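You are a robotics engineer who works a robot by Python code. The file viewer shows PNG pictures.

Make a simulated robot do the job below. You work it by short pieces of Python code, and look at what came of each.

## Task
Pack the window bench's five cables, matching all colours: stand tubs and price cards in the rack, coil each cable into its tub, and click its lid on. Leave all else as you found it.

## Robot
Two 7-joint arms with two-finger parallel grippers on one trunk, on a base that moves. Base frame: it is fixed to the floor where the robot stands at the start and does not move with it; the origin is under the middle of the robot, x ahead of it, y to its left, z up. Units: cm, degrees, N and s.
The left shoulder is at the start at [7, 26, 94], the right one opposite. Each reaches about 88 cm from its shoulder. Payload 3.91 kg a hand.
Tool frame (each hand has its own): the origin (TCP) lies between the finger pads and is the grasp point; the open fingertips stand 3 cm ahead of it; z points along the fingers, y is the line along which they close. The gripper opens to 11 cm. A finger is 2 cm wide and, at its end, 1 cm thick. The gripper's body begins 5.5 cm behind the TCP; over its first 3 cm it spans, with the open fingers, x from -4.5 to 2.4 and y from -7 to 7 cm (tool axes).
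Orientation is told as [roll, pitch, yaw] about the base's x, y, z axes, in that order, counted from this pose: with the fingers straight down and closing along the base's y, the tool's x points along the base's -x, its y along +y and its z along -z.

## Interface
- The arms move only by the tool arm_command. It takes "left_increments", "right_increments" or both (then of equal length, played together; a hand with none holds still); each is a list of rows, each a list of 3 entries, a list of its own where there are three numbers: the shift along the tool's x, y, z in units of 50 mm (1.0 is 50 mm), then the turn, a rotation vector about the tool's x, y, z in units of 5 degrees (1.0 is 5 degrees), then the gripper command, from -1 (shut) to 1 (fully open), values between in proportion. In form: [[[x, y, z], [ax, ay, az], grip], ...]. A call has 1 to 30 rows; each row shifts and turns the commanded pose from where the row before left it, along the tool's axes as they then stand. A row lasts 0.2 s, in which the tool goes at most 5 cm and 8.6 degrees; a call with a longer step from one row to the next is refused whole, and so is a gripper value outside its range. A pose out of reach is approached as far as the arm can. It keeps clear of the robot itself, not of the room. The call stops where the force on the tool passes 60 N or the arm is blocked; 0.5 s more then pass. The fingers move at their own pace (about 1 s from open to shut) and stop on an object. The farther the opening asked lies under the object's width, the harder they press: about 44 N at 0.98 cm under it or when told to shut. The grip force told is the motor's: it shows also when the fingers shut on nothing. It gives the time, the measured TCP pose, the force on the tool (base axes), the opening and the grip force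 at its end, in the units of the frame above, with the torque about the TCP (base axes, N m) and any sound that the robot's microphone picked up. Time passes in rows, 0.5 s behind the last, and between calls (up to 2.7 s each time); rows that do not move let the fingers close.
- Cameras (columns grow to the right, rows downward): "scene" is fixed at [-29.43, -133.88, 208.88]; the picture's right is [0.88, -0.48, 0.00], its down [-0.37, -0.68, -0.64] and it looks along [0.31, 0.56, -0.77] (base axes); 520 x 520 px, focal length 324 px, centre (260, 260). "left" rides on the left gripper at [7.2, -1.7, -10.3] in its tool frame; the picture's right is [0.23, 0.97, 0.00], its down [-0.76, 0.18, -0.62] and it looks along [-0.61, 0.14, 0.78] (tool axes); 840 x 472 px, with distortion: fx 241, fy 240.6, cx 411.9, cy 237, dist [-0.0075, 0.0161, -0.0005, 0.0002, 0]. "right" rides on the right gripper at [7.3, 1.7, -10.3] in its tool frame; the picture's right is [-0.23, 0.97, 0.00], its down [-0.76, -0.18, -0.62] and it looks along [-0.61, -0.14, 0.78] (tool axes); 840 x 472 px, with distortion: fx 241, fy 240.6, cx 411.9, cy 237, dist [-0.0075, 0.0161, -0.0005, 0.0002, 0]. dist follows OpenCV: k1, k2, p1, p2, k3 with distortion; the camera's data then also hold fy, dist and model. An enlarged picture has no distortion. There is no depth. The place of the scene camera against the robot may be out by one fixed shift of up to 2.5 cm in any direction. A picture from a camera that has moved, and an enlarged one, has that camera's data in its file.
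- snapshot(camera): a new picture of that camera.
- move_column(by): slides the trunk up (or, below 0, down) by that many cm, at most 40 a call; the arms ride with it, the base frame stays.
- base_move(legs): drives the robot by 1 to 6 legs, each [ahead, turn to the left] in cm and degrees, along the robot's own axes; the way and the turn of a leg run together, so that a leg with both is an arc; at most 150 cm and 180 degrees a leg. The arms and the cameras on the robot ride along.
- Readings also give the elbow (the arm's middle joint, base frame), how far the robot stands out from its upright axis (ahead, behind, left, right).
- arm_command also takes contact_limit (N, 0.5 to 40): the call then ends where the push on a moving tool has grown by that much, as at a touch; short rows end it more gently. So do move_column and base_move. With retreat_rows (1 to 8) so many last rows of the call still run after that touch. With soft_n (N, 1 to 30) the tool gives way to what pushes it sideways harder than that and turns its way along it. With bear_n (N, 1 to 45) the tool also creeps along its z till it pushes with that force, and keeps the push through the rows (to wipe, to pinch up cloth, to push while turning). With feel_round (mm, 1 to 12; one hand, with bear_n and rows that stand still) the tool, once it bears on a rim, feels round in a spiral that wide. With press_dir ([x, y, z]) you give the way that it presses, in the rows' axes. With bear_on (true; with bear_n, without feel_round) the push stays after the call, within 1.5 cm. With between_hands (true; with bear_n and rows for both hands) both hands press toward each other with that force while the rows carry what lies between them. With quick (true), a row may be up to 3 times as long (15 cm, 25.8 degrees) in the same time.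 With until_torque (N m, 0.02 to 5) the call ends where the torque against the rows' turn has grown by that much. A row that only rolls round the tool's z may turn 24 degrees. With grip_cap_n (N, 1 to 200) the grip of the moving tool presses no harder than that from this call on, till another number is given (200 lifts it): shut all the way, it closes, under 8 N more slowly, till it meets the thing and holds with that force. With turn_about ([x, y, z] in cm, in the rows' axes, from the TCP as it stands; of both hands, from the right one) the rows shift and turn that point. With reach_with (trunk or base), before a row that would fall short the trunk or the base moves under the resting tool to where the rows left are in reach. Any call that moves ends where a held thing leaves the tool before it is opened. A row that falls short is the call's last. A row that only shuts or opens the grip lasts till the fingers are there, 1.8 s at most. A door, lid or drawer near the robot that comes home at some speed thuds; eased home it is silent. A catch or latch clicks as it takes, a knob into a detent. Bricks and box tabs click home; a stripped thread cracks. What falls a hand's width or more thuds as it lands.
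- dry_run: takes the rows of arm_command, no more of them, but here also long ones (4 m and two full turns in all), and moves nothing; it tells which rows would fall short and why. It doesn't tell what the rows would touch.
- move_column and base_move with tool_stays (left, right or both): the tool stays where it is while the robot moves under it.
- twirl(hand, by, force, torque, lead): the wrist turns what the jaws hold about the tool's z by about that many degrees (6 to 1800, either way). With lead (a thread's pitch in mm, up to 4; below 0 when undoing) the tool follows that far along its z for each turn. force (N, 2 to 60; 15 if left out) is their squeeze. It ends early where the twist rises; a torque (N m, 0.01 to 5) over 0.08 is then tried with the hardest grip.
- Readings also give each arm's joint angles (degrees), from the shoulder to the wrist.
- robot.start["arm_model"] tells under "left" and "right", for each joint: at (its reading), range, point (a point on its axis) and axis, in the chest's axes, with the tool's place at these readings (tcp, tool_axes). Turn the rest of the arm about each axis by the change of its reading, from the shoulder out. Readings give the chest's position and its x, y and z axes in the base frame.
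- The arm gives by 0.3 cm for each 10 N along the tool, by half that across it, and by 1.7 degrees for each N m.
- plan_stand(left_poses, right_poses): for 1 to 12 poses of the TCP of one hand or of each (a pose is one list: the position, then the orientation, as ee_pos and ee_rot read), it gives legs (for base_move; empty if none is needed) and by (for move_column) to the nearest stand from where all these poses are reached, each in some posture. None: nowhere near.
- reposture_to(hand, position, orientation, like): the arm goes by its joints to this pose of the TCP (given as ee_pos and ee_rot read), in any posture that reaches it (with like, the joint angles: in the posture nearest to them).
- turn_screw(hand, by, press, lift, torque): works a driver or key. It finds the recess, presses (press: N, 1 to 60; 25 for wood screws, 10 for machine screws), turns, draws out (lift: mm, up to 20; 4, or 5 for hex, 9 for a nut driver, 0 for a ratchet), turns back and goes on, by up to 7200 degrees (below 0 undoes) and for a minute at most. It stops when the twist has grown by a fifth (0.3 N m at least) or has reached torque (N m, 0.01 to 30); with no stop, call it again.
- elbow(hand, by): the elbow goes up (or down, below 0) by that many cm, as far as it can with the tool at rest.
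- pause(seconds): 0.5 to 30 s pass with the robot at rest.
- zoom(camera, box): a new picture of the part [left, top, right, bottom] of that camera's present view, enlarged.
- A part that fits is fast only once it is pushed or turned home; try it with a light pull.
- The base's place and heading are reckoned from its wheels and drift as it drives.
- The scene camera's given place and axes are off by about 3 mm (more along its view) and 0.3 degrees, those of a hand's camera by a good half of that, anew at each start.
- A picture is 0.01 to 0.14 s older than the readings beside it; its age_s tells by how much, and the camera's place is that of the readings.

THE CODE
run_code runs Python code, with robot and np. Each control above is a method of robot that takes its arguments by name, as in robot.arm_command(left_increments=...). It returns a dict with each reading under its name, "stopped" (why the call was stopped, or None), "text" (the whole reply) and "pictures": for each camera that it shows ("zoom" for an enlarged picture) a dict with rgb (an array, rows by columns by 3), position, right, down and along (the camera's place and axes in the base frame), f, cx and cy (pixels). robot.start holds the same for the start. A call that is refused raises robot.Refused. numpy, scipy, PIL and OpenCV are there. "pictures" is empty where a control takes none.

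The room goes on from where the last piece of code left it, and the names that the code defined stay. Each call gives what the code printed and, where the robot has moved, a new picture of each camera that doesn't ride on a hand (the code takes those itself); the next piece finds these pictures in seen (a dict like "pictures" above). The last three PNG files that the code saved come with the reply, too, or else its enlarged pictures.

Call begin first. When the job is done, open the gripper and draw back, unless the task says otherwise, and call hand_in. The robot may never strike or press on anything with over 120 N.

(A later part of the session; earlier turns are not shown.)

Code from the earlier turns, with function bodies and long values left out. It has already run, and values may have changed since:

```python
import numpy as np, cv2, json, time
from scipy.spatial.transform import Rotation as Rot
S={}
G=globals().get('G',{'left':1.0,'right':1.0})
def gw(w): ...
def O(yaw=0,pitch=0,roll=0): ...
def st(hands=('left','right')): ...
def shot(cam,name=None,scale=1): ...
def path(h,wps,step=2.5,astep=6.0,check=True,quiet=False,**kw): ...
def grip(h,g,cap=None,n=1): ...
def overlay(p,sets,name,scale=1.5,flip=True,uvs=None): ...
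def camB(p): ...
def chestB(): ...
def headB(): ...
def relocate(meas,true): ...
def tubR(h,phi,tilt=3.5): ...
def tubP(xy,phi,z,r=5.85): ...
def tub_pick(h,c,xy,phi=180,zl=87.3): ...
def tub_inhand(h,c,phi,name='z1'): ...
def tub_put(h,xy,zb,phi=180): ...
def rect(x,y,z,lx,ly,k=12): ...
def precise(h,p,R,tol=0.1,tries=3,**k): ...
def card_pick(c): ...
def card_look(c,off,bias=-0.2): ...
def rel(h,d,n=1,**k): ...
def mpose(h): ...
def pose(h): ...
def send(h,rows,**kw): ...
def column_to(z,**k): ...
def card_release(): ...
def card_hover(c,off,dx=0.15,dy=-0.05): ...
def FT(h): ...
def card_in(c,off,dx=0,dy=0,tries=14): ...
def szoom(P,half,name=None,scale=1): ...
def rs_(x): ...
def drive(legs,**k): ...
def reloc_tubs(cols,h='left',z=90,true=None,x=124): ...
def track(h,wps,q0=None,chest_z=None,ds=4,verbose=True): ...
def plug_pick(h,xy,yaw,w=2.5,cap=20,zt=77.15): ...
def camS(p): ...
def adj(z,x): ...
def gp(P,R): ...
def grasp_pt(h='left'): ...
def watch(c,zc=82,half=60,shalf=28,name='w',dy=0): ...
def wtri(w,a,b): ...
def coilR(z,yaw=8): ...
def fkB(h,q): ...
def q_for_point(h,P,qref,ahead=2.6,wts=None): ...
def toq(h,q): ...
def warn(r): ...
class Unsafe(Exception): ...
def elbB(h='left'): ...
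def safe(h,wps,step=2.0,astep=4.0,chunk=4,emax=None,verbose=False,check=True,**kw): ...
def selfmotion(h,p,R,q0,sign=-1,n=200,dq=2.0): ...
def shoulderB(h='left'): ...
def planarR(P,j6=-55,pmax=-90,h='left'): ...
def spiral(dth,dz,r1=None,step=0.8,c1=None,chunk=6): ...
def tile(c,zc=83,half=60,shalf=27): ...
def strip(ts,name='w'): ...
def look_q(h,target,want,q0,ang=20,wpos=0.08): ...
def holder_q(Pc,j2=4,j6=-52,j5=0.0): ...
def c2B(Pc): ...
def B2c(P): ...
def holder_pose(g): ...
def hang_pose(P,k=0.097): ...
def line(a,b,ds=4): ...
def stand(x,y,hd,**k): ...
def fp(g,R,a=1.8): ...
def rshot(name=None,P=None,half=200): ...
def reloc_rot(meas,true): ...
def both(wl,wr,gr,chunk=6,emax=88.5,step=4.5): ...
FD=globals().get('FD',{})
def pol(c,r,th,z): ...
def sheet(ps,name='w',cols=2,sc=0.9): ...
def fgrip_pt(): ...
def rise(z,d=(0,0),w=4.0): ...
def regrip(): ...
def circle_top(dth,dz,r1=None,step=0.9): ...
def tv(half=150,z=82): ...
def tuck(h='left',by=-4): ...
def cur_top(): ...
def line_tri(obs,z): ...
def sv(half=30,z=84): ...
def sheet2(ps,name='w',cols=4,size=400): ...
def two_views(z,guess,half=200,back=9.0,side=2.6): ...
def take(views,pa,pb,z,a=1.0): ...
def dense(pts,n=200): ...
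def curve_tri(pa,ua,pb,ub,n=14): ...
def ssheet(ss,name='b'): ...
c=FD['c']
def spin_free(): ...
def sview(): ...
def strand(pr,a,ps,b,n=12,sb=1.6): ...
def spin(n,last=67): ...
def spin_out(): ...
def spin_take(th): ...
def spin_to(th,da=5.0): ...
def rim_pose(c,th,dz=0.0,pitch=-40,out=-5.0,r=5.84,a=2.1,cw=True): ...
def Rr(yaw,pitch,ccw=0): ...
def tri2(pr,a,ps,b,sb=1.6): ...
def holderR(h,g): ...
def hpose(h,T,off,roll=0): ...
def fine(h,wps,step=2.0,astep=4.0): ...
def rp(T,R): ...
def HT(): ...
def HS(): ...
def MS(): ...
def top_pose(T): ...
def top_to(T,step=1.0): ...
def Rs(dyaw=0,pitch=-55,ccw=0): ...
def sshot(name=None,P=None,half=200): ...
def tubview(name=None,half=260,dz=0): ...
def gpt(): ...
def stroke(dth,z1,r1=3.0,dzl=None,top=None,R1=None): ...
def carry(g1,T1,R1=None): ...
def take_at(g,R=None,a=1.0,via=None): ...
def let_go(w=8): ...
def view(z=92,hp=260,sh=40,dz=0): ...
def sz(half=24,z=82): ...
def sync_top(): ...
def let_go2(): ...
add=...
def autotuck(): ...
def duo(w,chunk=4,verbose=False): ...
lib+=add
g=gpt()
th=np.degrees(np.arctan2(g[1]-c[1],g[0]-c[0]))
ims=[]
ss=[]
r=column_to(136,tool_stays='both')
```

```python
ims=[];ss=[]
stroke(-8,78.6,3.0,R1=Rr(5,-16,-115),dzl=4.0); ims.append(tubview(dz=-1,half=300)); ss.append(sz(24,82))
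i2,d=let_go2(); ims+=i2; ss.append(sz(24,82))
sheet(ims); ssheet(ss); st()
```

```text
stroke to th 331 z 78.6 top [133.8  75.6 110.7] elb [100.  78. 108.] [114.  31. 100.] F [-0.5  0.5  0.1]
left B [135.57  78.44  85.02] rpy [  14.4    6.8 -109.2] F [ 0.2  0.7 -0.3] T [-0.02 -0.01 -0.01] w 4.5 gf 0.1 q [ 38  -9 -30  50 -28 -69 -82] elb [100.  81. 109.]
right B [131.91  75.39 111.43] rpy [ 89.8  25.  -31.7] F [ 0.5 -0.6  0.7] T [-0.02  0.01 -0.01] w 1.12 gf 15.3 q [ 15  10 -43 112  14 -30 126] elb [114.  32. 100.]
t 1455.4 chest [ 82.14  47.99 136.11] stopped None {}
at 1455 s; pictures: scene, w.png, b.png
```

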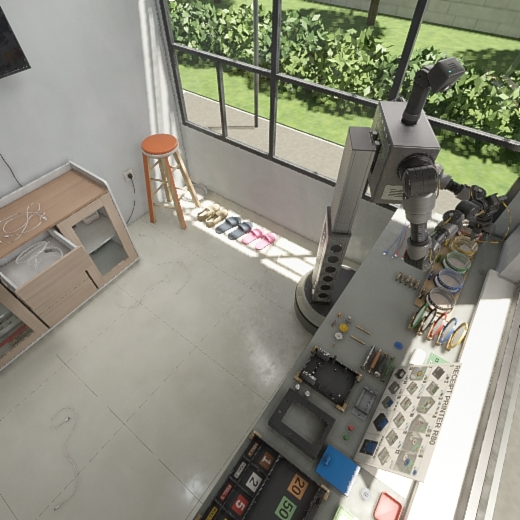

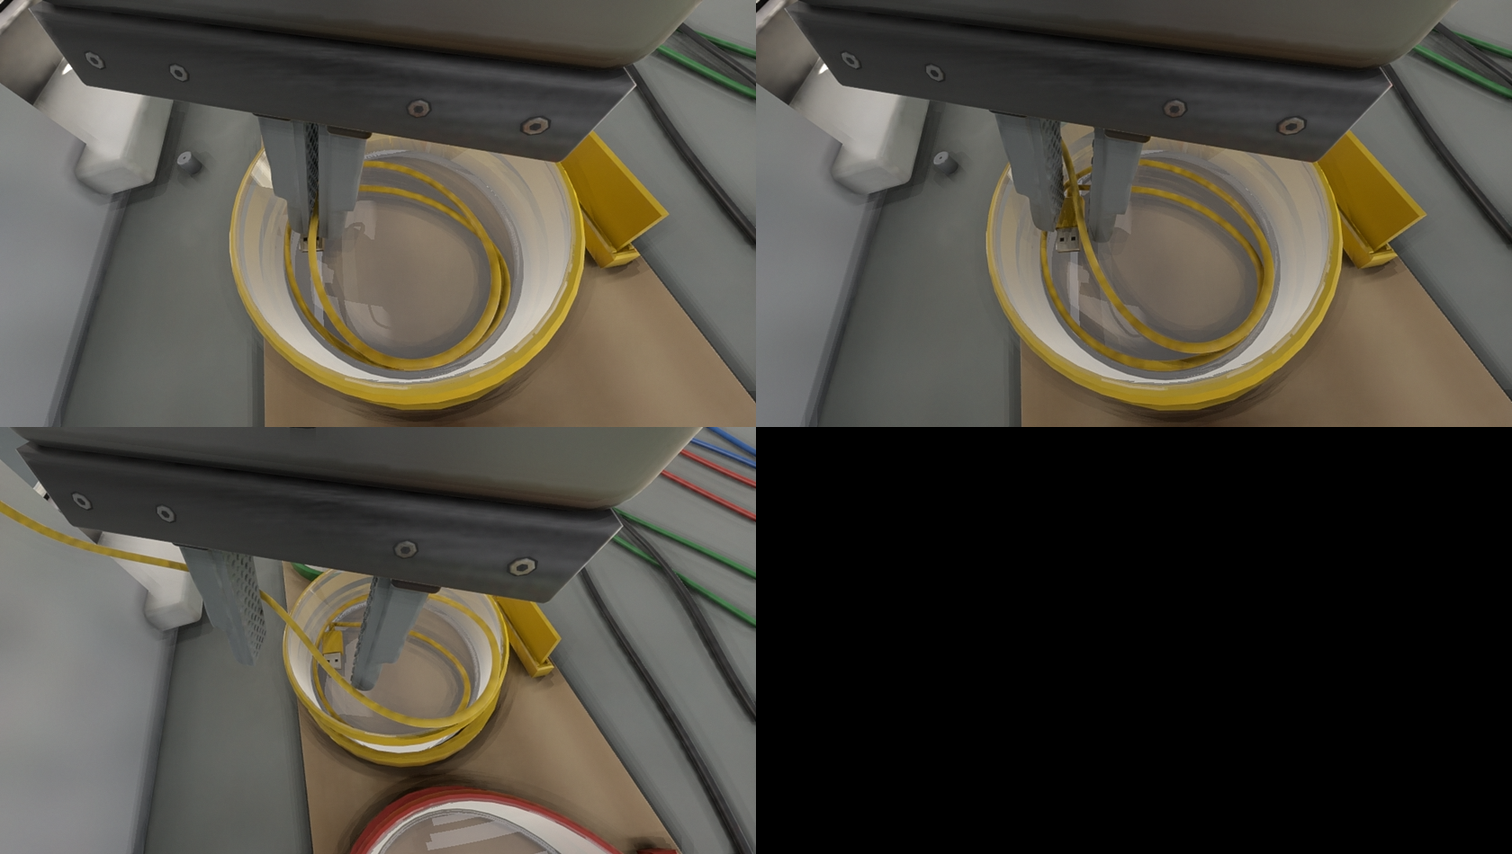

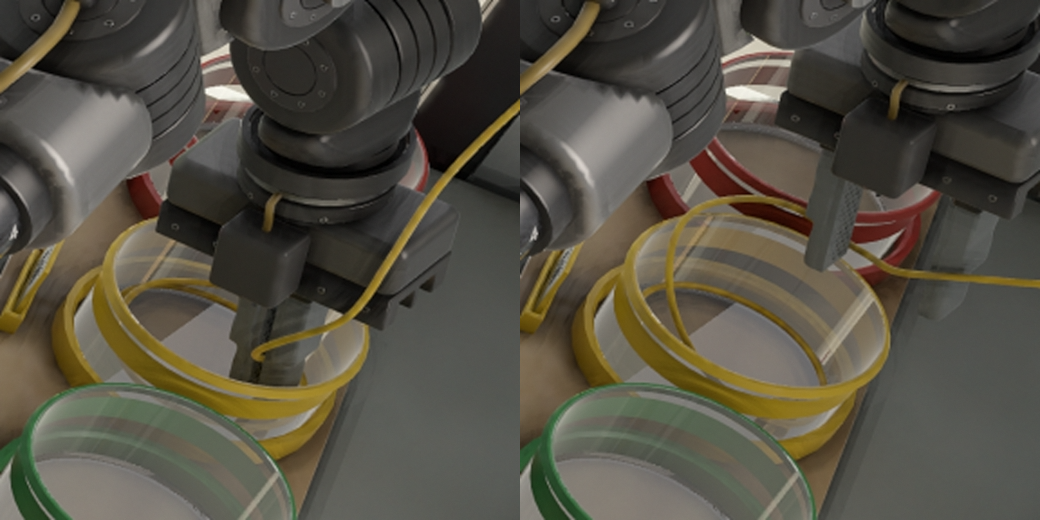

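```python
p,R=pose('left'); ims=[]
safe('left',[(p+[0,3,1.5],R,gw(4)),([134,85,89],Rr(0,-25,-85),gw(3))],step=1.5,astep=5,chunk=5,emax=88.5,verbose=True); ims.append(tubview(dz=2,half=340))
r=column_to(142.5,tool_stays='both'); warn(r); sync_top(); autotuck()
safe('left',[([124,83,92],Rr(0,-35,-40),gw(3))],step=2,astep=5,chunk=3,emax=88.5,verbose=True); autotuck()
safe('left',[([116,78,94],O(5,-40),gw(8))],step=2,astep=5,chunk=3,emax=88.5,verbose=True); autotuck()
pr=sshot('a',[133,76,88],260); ps=szoom([134,76,92],40,'c',1.6)
```

```text
[135.   82.7  87.4] q [ 36  -7 -22  57 -31 -72 -78] elb [ 99.  81. 108.]
    [134.  85.  89.] q [ 30  -6 -14  68 -28 -72 -70] elb [ 96.  81. 105.]
    [130.9  84.4  89.8] q [ 22  -5 -14  69 -20 -64 -66] elb [ 92.  79. 108.]
    [127.9  83.7  90.8] q [ 15  -7 -10  81 -18 -66 -60] elb [ 88.  76. 107.]
    [125.   83.2  91.7] q [  8  -9  -5  89 -16 -66 -55] elb [ 85.  73. 106.]
    [124.  83.  92.] q [  6  -9  -6  92 -16 -66 -50] elb [ 84.  72. 106.]
    [121.4  81.4  92.7] q [  0  -9  -7  99 -15 -66 -36] elb [ 81.  70. 105.]
    [118.7  79.7  93.3] q [ -5  -9  -9 105  -9 -65 -26] elb [ 78.  68. 105.]
    [116.  78.  94.] q [-11  -8 -14 111  -1 -63 -16] elb [ 75.  66. 105.]
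at 1468 s; pictures: scene, a.png, c.png
```

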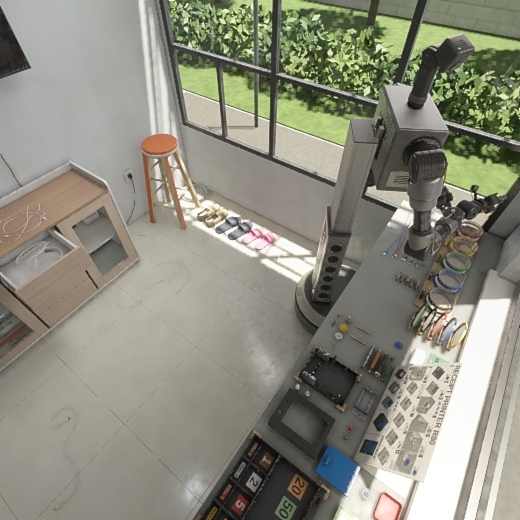

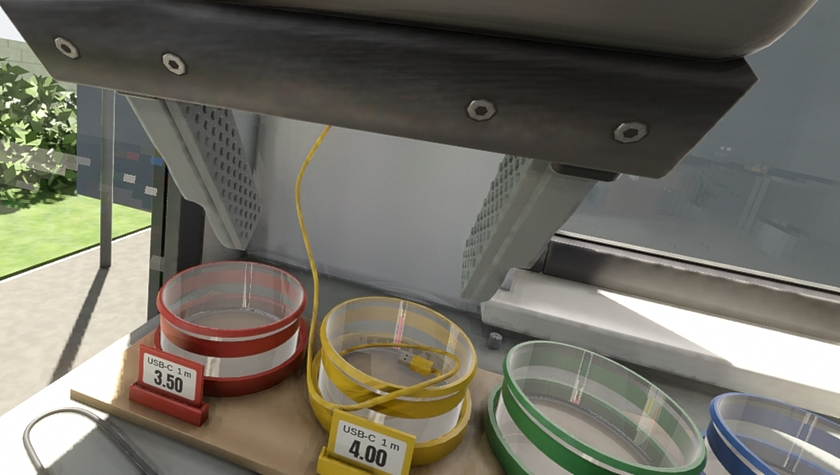

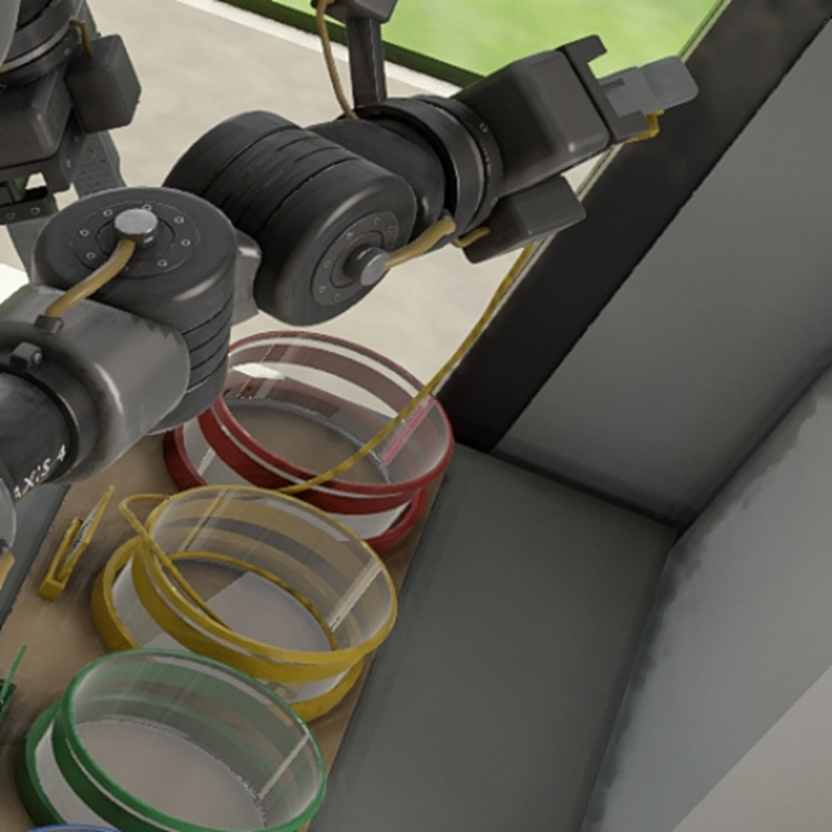

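```python
ims=[]
top_to([134,77,117]); ims.append(sshot(None,[133,76,86],240))
top_to([134,76,122]); ims.append(sshot(None,[133,76,86],240)); sheet(ims)
pr=sshot('a',[133,76,92],280); ps=szoom([134,76,94],40,'c',1.6)
```

```text
at 1472 s; pictures: scene, w.png, a.png, c.png
```

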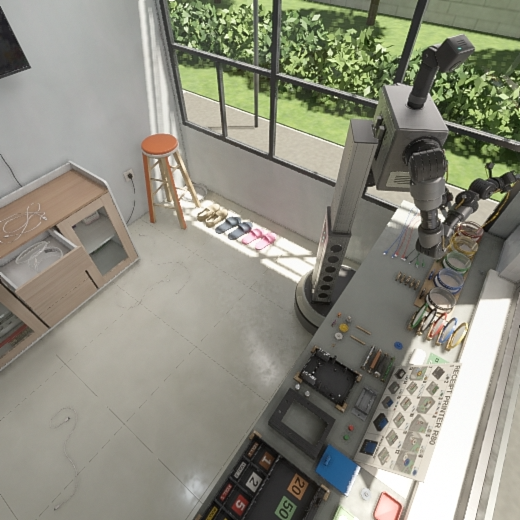

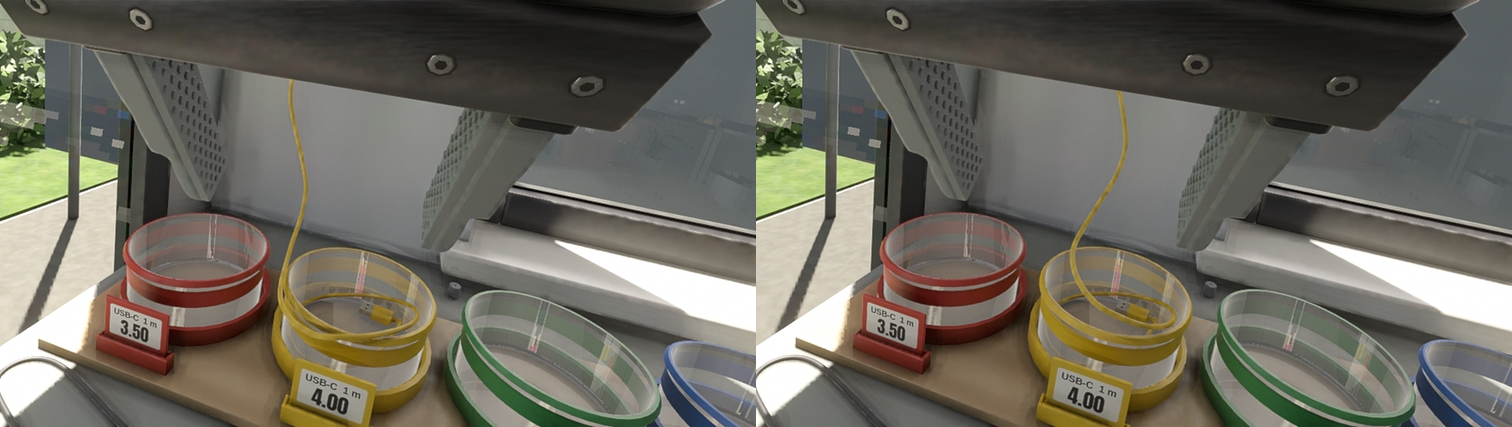

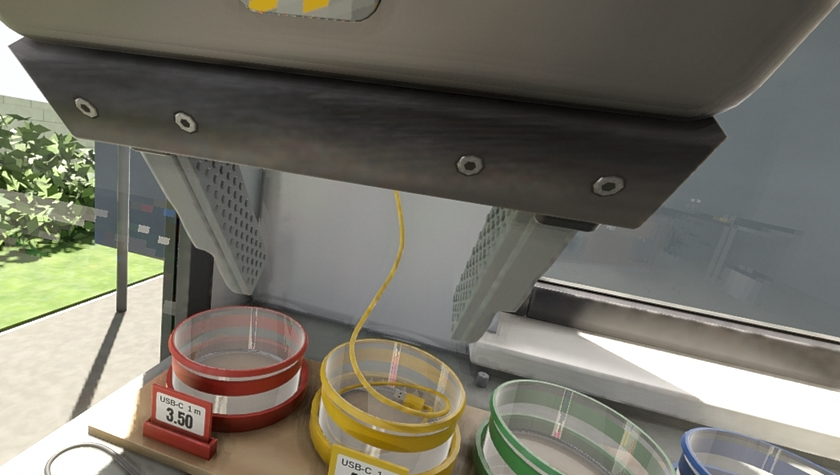

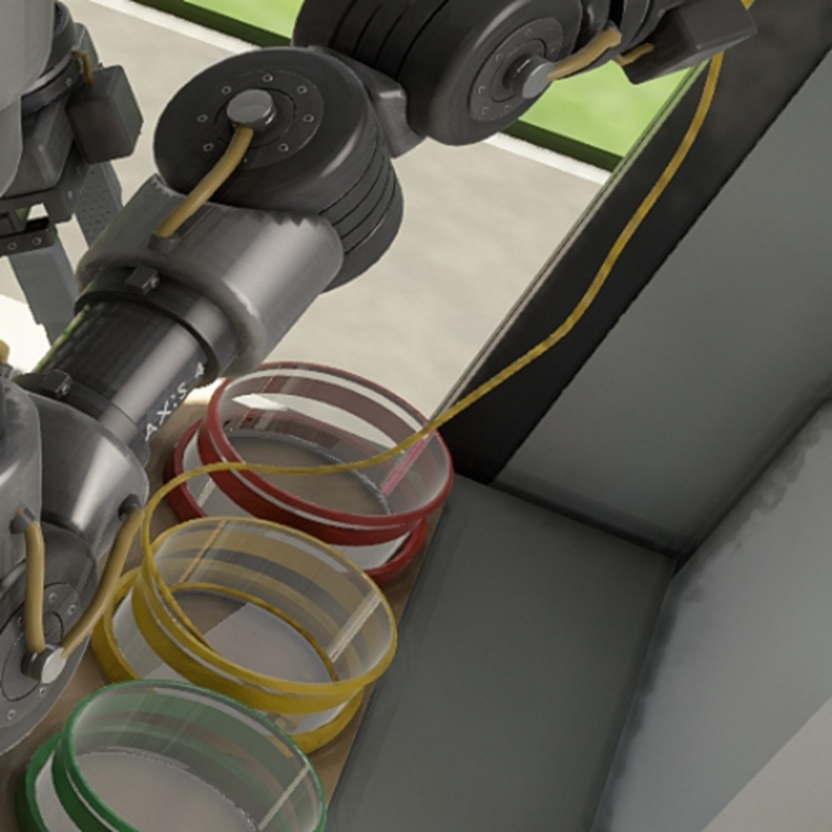

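```python
cv=strand(pr,[(420,413),(390,403),(365,387),(352,360),(355,335),(372,305),(392,273),(402,245),(401,215),(397,192)],ps,[(235,670),(205,642),(165,590),(146,540),(155,500),(185,474),(225,466),(290,472),(360,465),(420,435),(480,390),(550,340),(590,295),(630,230),(690,135),(716,60)],n=14)
```

```text
[[132.3  73.7  77.1   0.    0.    2.9 274.9]
 [125.3  75.3  82.1   0.    8.9   6.9 190.4]
 [125.1  76.6  82.4   0.   10.2   6.9 179.6]
 [125.3  77.9  82.8   0.1  11.5   6.9 169.3]
 [126.   78.9  83.4   0.1  12.9   6.5 159.4]
 [127.3  79.4  84.2   0.1  14.5   5.5 149.1]
 [129.3  79.6  84.8   0.   16.5   4.1 133.2]
 [130.8  79.2  85.8   0.   18.3   2.9 117. ]
 [131.7  78.6  87.1   0.   20.    2.1 101.3]
 [132.4  78.1  88.5   0.   21.7   1.6  77.6]
 [133.   77.8  90.1   0.1  23.4   1.5  52.6]
 [133.6  77.9  91.7   0.   25.2   2.   40.9]
 [134.2  78.5  93.3   0.1  27.    2.8  40.9]
 [134.9  79.1  94.9   0.   28.8   3.8  41.8]]
at 1472 s; pictures: none, as the robot has not moved
```

```python
ok,p=take_at([135.3,79.5,96.3],Rs(-2)); ims=[p]; ss=[]
if ok:
    autotuck()
    stroke(-40,91.0,4.0,R1=Rr(0,-40,-50),dzl=7,top=[135,71]); ims.append(tubview(dz=1,half=320)); ss.append(sz(26,84))
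    stroke(-45,86.0,4.0,R1=Rr(3,-24,-105),dzl=7.5,top=[134,66]); ims.append(tubview(dz=0,half=300)); ss.append(sz(26,84))
sheet(ims); ssheet(ss); st()
```

```text
w 0.18
stroke to th 2 z 91.0 top [135.  71. 115.] elb [ 93.  81. 110.] [112.  28. 106.] F [ 0.2 -0.2  0.5]
stroke to th 318 z 86.0 top [134.   66.  107.5] elb [100.  82. 115.] [108.  24. 105.] F [ 0.   0.  -0.6]
left B [134.59  73.87  86.95] rpy [  23.2    6.1 -100.8] F [ 0.   0.  -0.6] T [-0.03 -0.02  0.02] w 0.27 gf 13.9 q [ 40  -4 -58  49 -30 -49 -47] elb [100.  83. 115.]
right B [132.1   66.03 108.28] rpy [ 89.7  25.  -40.9] F [-0.6  0.2  0.2] T [ 0.02 -0.02  0.03] w 1.12 gf 16.0 q [  1  16 -41 110  23 -14 123] elb [108.  24. 105.]
t 1491.0 chest [ 82.16  48.01 142.57] stopped None {}
at 1491 s; pictures: scene, w.png, b.png
```

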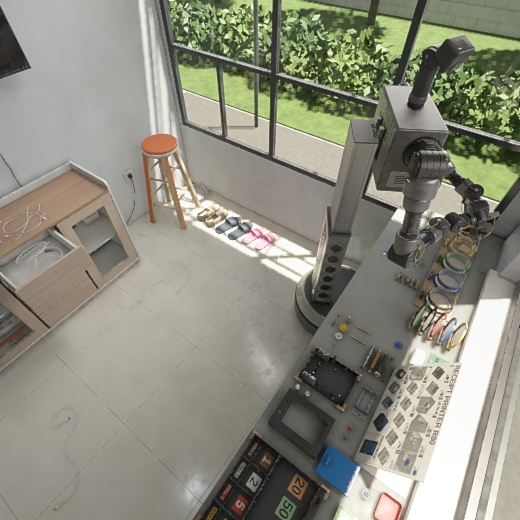

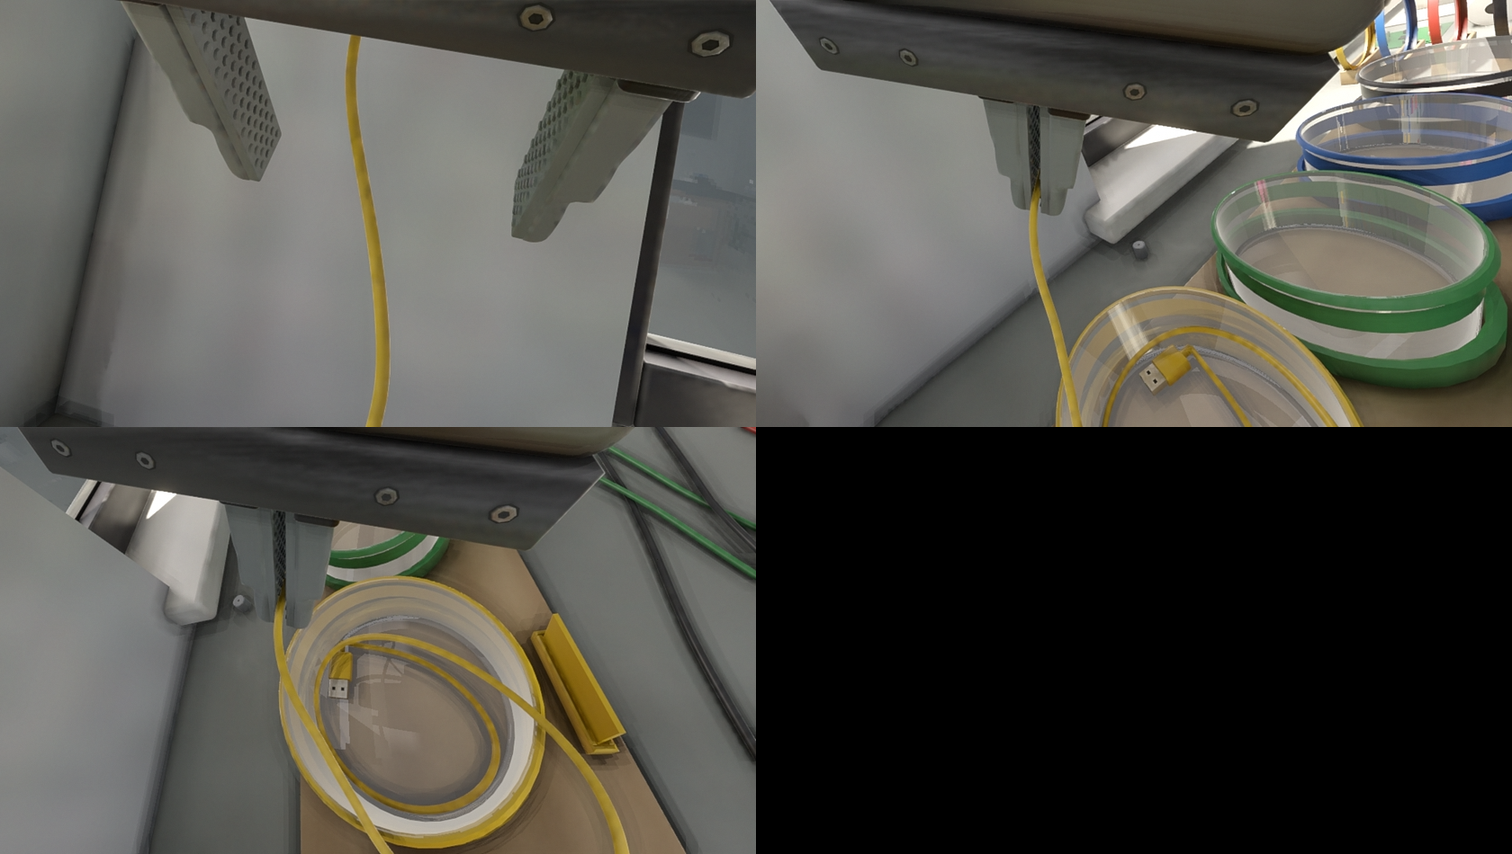

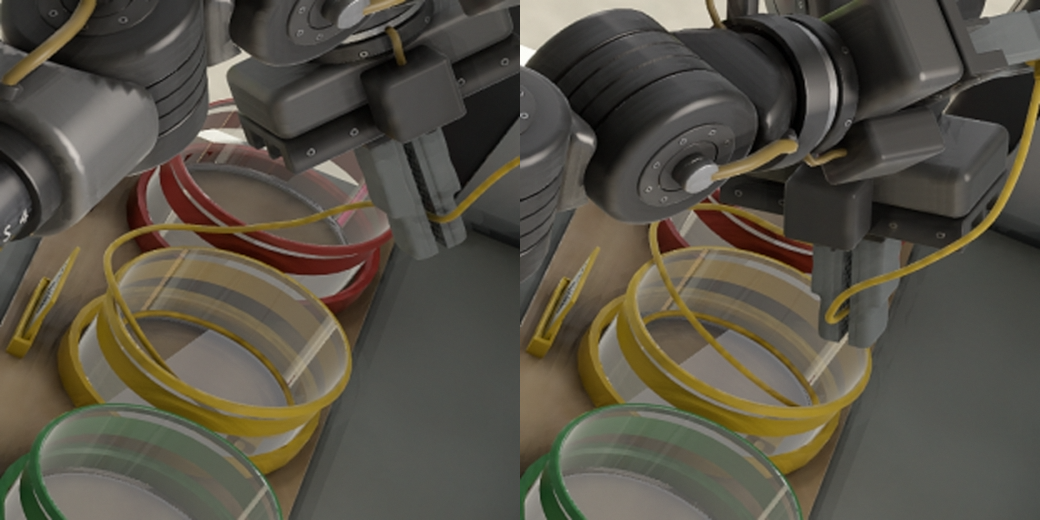

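```python
ims=[];ss=[]
stroke(-40,85.0,5.0,R1=Rr(5,-20,-128),dzl=2.5,top=[132,62]); ims.append(tubview(dz=0,half=330)); ss.append(sz(26,84))
sheet(ims,cols=1,sc=1.2); ssheet(ss); st()
```

```text
stroke to th 277 z 85.0 top [132.  62. 105.] elb [101.  82. 116.] [105.  20. 106.] F [ 0.3  0.6 -0.3]
left B [132.34  71.59  85.91] rpy [  16.    12.1 -121.3] F [ 0.3  0.6 -0.3] T [-0.01  0.02  0.  ] w 0.27 gf 13.3 q [ 42  -5 -65  49 -37 -49 -55] elb [100.  83. 116.]
right B [130.07  62.16 105.79] rpy [ 89.9  25.  -43.5] F [0.4 0.2 1. ] T [-0.01 -0.02 -0.02] w 1.12 gf 15.7 q [ -6  17 -40 111  26  -8 121] elb [104.  21. 106.]
t 1493.6 chest [ 82.13  48.02 142.57] stopped None {}
at 1494 s; pictures: scene, w.png, b.png
```

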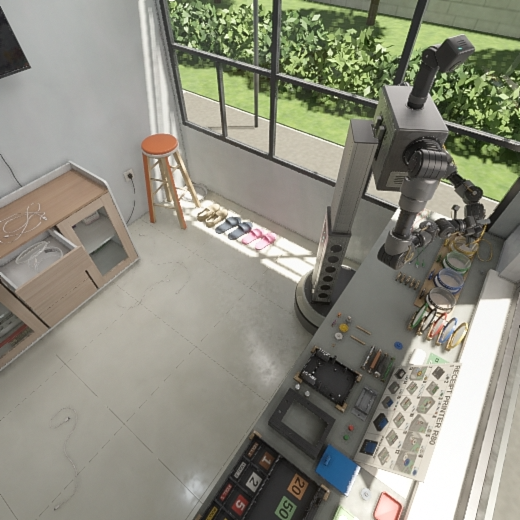

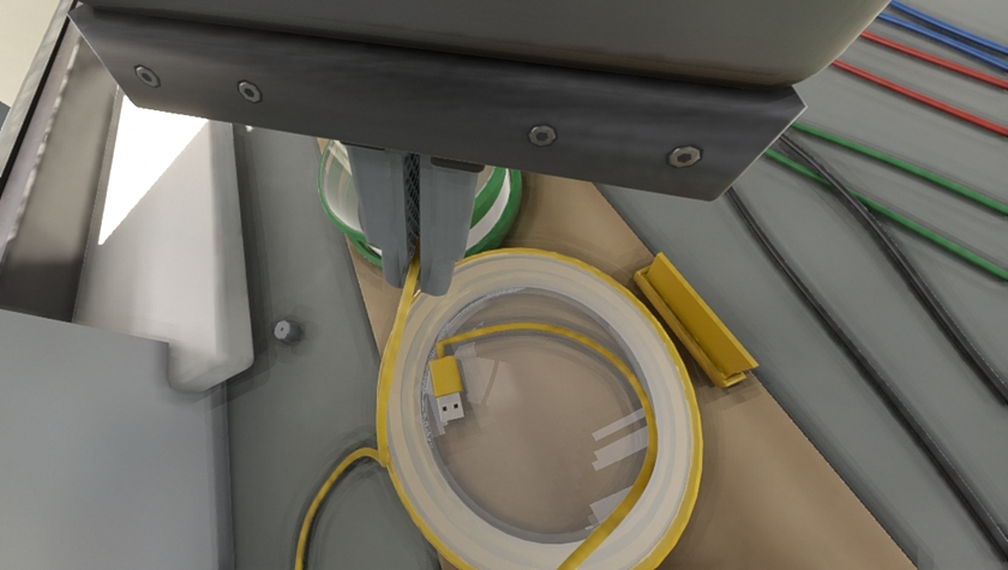

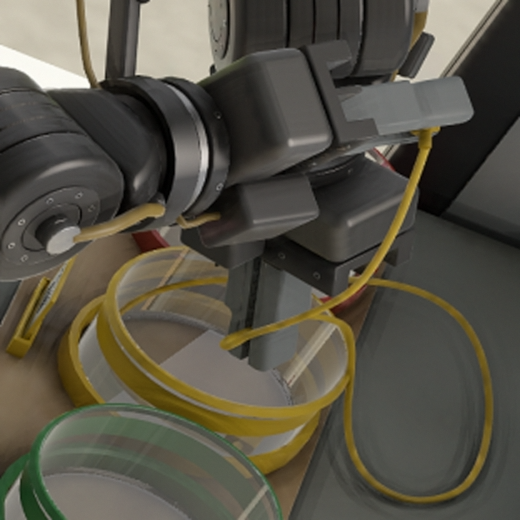

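```python
ims=[];ss=[]
stroke(30,95.0,2.0,R1=Rr(3,-35,-70),dzl=-13,top=[133,68]); ss.append(sz(34,86))
stroke(30,104.0,2.0,R1=Rs(0,-55,0),dzl=-11,top=[133,74]); ss.append(sz(34,86))
let_go(); autotuck()
safe('left',[([116,78,97],O(5,-42),gw(8))],step=2,astep=5,chunk=3,emax=88.5); autotuck()
top_to([133,77,143],step=1.2); ss.append(sz(34,86)); ssheet(ss)
pr=sshot('a',[133,76,88],260); ps=szoom([134,76,92],40,'c',1.6)
```

```text
stroke to th 307 z 95.0 top [133.  68. 118.] elb [ 93.  84. 110.] [111.  27. 106.] F [ 0.3 -0.   0. ]
stroke to th 336 z 104.0 top [133.  74. 129.] elb [ 88.  75. 107.] [117.  36. 109.] F [ 0.1  0.  -0.4]
at 1519 s; pictures: scene, b.png, a.png, c.png
```

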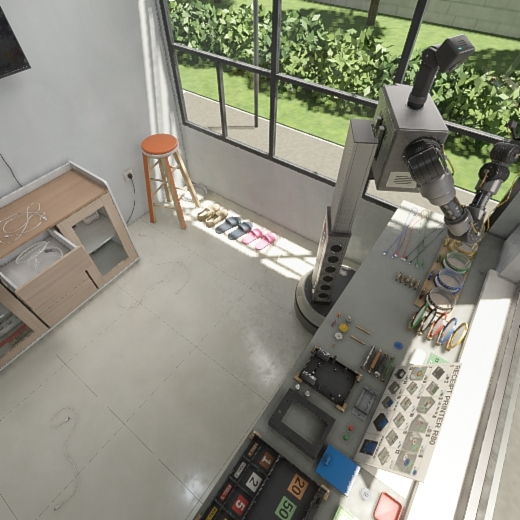

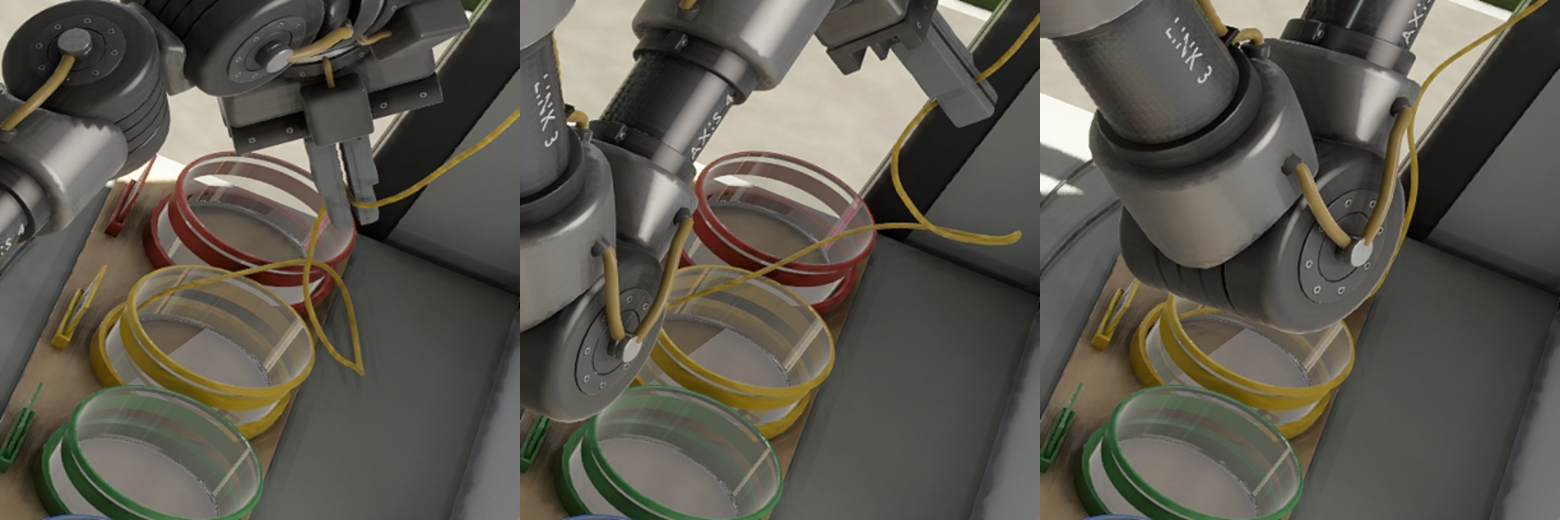

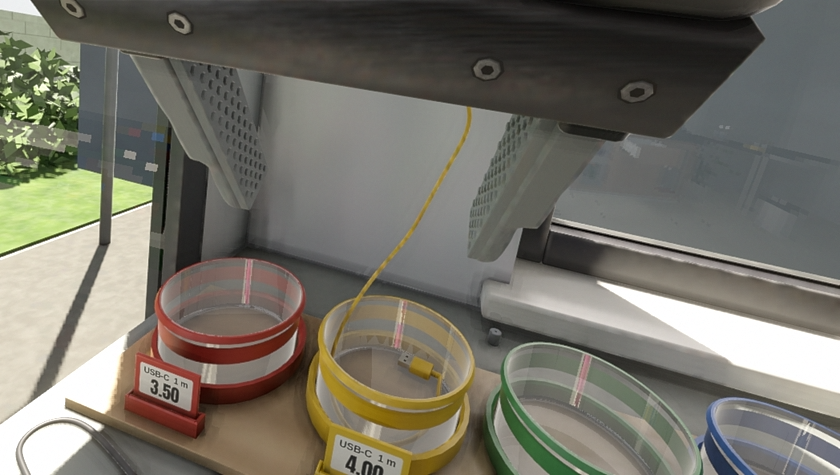

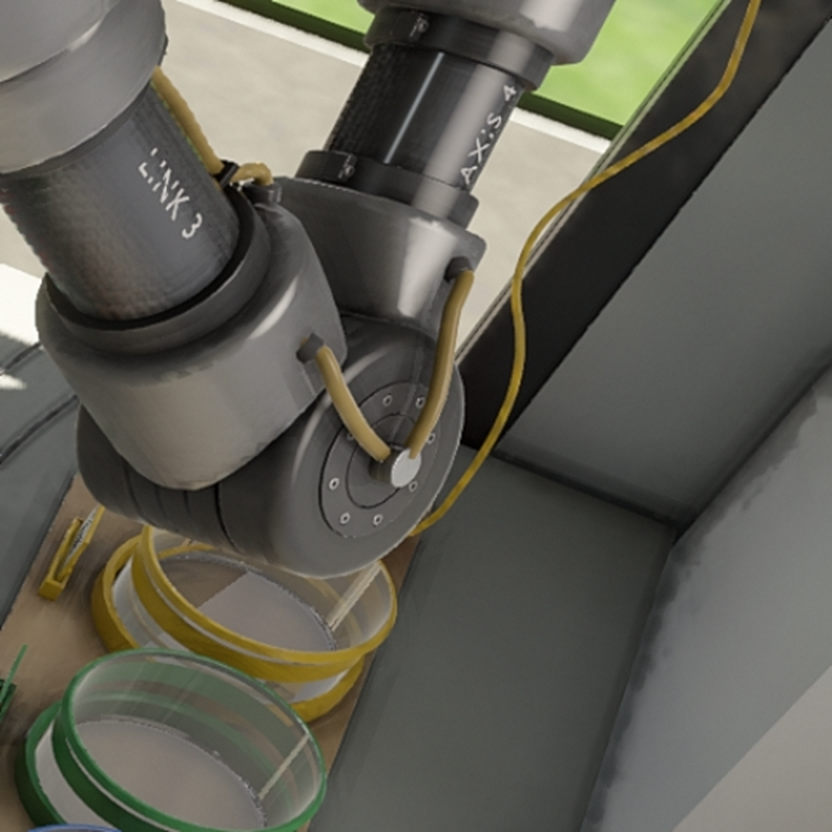

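```python
p2=shot('left')
safe('left',[([120,82,96],O(-8,-42),gw(8))],step=2,astep=5,chunk=3,emax=88.5); autotuck()
pr2=sshot('b',[133,76,88],260)
cv=strand(pr,[(392,253),(412,228),(432,192),(452,158),(466,135),(469,110)],ps,[(415,535),(445,505),(480,455),(510,400),(520,340),(517,280),(545,222),(600,178),(660,138),(720,92)],n=8)
```

```text
[[137.   78.5  84.3   0.    0.    5.2  21.3]
 [136.9  77.5  86.3   0.    2.3   4.9  10.3]
 [136.8  76.7  88.4   0.1   4.5   4.7   1.1]
 [136.6  76.1  90.5   0.    6.7   4.5 353.8]
 [136.4  75.5  92.5   0.    8.8   4.4 345.9]
 [136.1  74.8  94.4   0.1  10.8   4.4 336. ]
 [135.7  74.3  96.2   0.   12.7   4.3 326.9]
 [135.   74.4  98.1   0.   14.7   3.6 323.4]]
at 1522 s; pictures: scene, b.png
```

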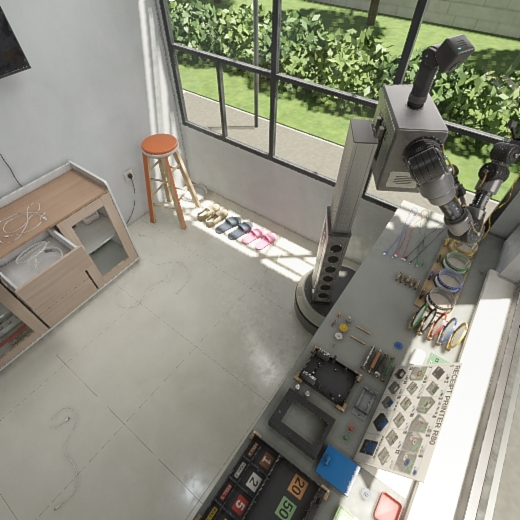

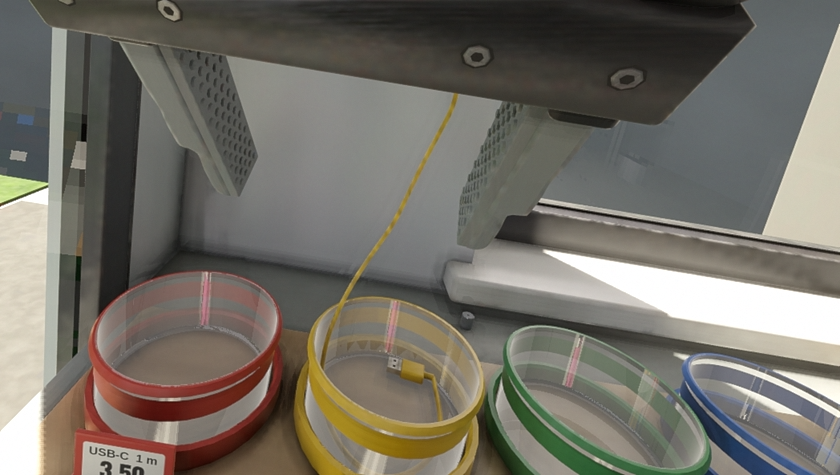

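```python
add='''
def wR(th,lean=15): 
    """near-upright hand whose front faces along the coil (clockwise for the left hand, anticlockwise for the right)"""
    m=MS(); y0=headB()+25*m; return Rr(y0,-lean,(th+90*m-y0+180)%360-180)
def thg():
    g=gpt(); c=FD['c']; return np.degrees(np.arctan2(g[1]-c[1],g[0]-c[0]))
def arc(th1,r1,z1,T1=None,lean=15,da=6.0):
    c=FD['c']; g=gpt(); r0=np.hypot(*(g[:2]-c)); th0=thg(); th0+=360*round((FD.get('th',th0)-th0)/360); h=HS()
    n=int(np.ceil(max(abs(th1-th0)/da,abs(z1-g[2])/0.8,abs(r1-r0)/0.8,1))); ws=[]
    R0_=pose(h)[1]; dR=Rot.from_matrix(wR(th0,lean).T@R0_).as_rotvec(); n=max(n,int(np.degrees(np.linalg.norm(dR))/4)); ss=np.linspace(0,1,n+1)[1:]
    for s in ss:
        th=th0+(th1-th0)*s; R=wR(th,lean)@Rot.from_rotvec(dR*(1-s)).as_matrix(); ws.append((fp(pol(c,r0+(r1-r0)*s,th,g[2]+(z1-g[2])*s),R,FD['a']),R))
    if T1 is None:
        for i in range(0,n,6):
            r=path(h,ws[i:i+6],step=4.5,astep=8.4,quiet=True)
            if warn(r) or r['stopped']: raise Unsafe(str(r['stopped']))
            autotuck()
    else:
        T0=np.array(FD['top'],float); T1=np.array(T1,float); duo({h:ws,HT():[top_pose(T0+(T1-T0)*s) for s in ss]}); FD['top']=T1
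    FD['th']=th1
'''
lib+=add; exec(add)
ok,p=take_at([136.9,77.6,86.2],Rs(-8,-48),a=1.8); ims=[p]
if ok:
    r=column_to(136,tool_stays='both'); warn(r); sync_top(); autotuck(); FD['th']=thg()
    arc(0,3.9,82,[135,72,138]); ims.append(tubview(dz=-1,half=300))
    arc(0,3.6,77.3,[135,72,134.5]); ims.append(tubview(dz=-1,half=300)); print(FT('left'))
    arc(45,3.6,77.3); ims.append(tubview(dz=-1,half=300)); print(FT('left'))
sheet(ims); st()
```

```text
w 0.25
(array([-0.04, -0.98,  0.5 ]), array([-0.  ,  0.02,  0.05]))
(array([-0.72, -0.09,  0.8 ]), array([ 0.03, -0.03, -0.02]))
left B [134.14  79.09  79.05] rpy [ 11.6  -9.6 -46. ] F [-0.7 -0.1  0.8] T [ 0.03 -0.03 -0.02] w 0.25 gf 23.5 q [ 40  -9 -36  36 -25 -56 -17] elb [101.  81. 109.]
right B [133.05  71.68 134.97] rpy [104.2  24.3 -28.2] F [ 0.4 -0.2 -0.4] T [-0.    0.01  0.01] w 1.12 gf 15.4 q [ 33   8 -37 130  14 -54 127] elb [122.  39. 106.]
t 1546.7 chest [ 82.12  47.93 136.08] stopped None {}
at 1547 s; pictures: scene, w.png
```

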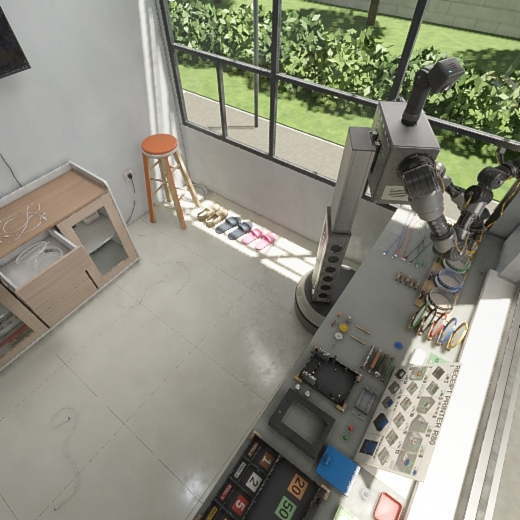

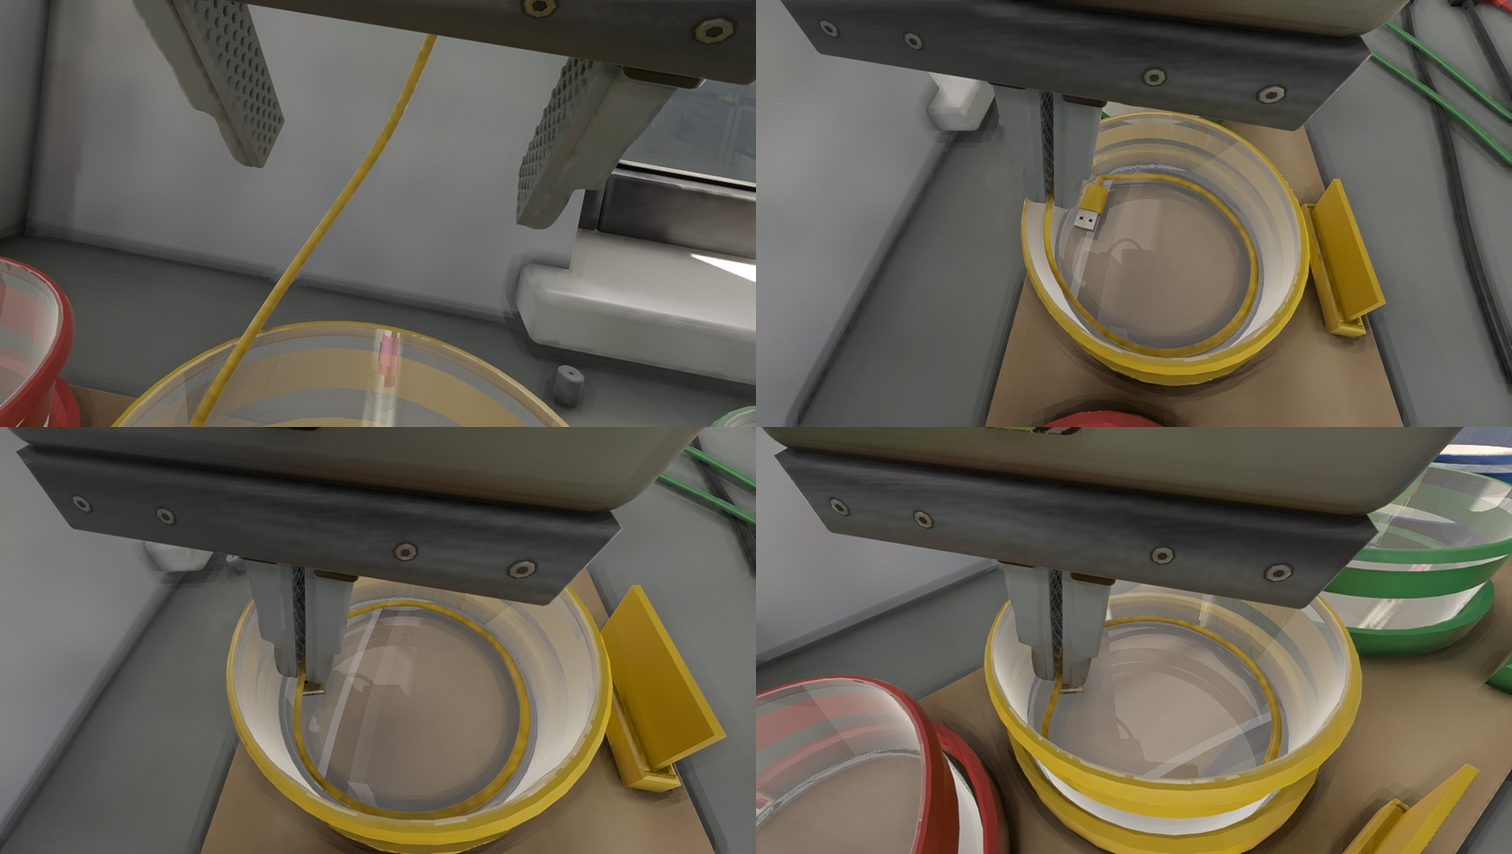

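```python
ims=[]
arc(110,3.5,77.3,[135,77,134.5]); ims.append(tubview(dz=-1,half=300)); print(FT('left'),elbB())
arc(110,3.1,77.5); grip('left',gw(1.2),n=1); ims.append(tubview(dz=-1,half=300))
arc(85,3.3,81.5); grip('left',gw(4),n=1); ims.append(tubview(dz=-1,half=300))
arc(0,5.0,82.5,[135,72,134.5]); ims.append(tubview(dz=-1,half=300))
sheet(ims); st()
```

```text
(array([ 0.94, -0.58, -0.5 ]), array([-0.01, -0.02,  0.  ])) [ 95.46  76.48 104.19]
left B [136.62  76.57  84.25] rpy [ 15.    1.4 -89.9] F [ 0.4 -0.4  0.1] T [-0.03 -0.01  0.03] w 3.96 gf 0.0 q [ 47 -10 -44  37 -40 -57 -41] elb [104.  82. 113.]
right B [133.    71.7  134.98] rpy [104.1  24.3 -28.2] F [1.  0.9 0.2] T [-0.02  0.02 -0.01] w 1.1 gf 15.7 q [ 33   6 -36 130  14 -54 126] elb [122.  39. 106.]
t 1561.8 chest [ 82.1   47.95 136.08] stopped None {}
at 1562 s; pictures: scene, w.png
```

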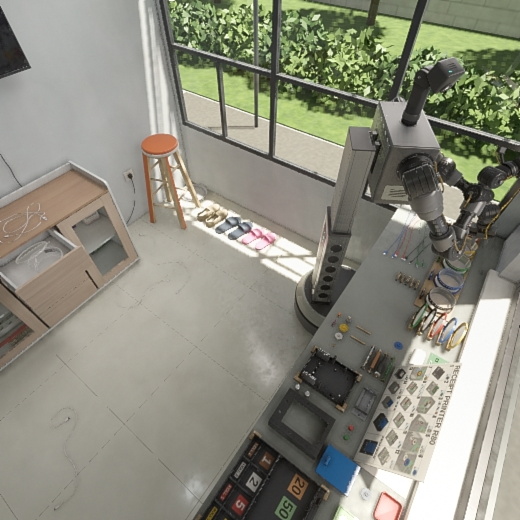

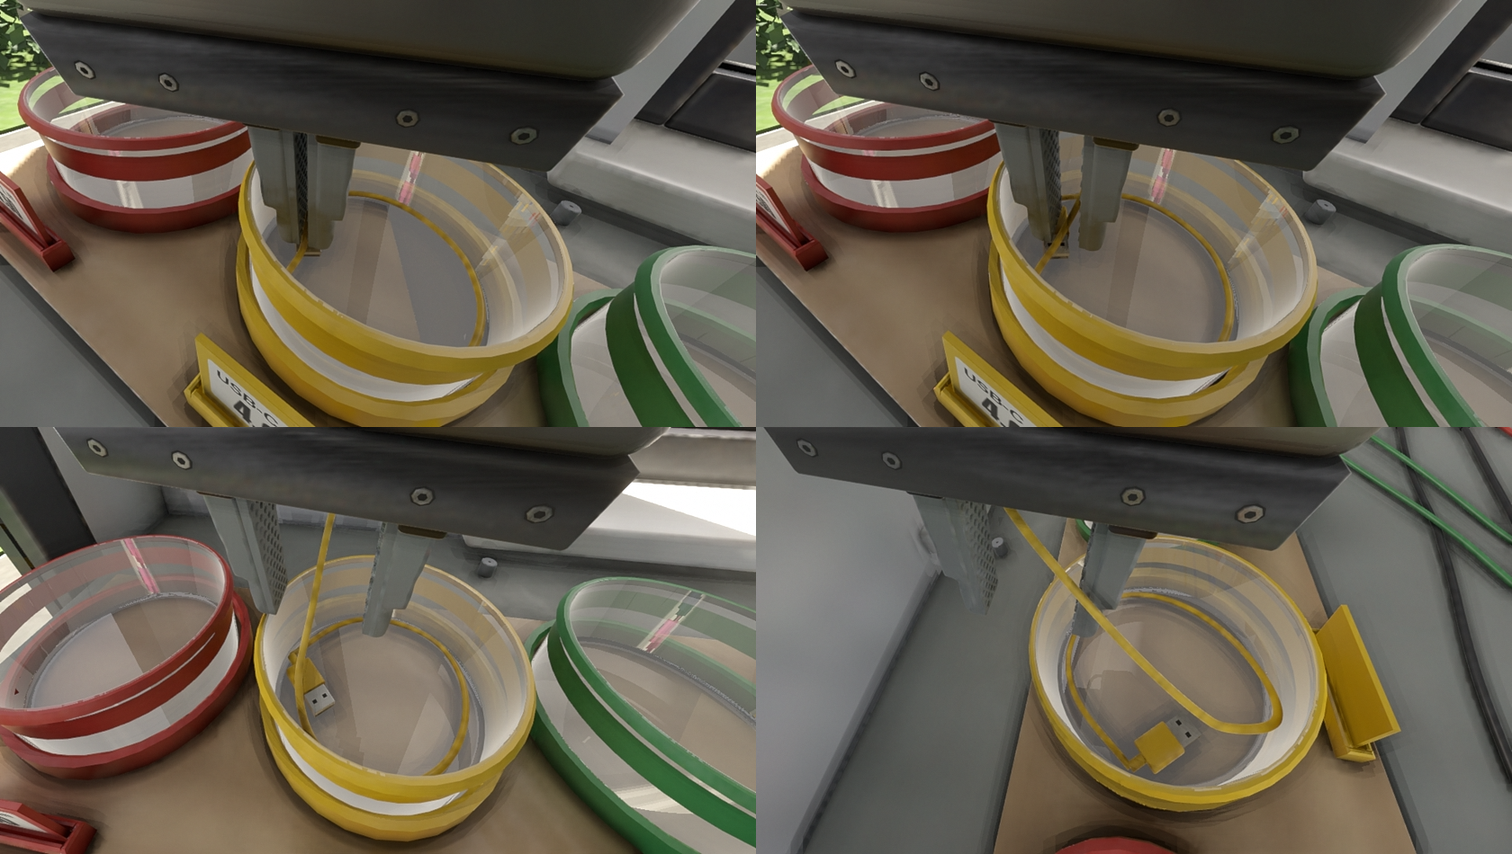

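```python
ims=[]
arc(0,5.0,84.0); ims.append(tubview(dz=1,half=300))
grip('left',-1,cap=12,n=2); print(S['left_gripper_width']); ims.append(tubview(dz=1,half=300)); sheet(ims)
p,R=pose('left'); pz=sshot('a',p+2*R[:,2],70)
def padmarks(pz,name='a'):
    p,R=pose(HS()); overlay(pz,[[p+R@np.array([1,0,z]) for z in (3,2,1,0,-1,-2)]],name,scale=1.2)
padmarks(pz)
```

```text
0.29
at 1567 s; pictures: scene, w.png, a.png
```

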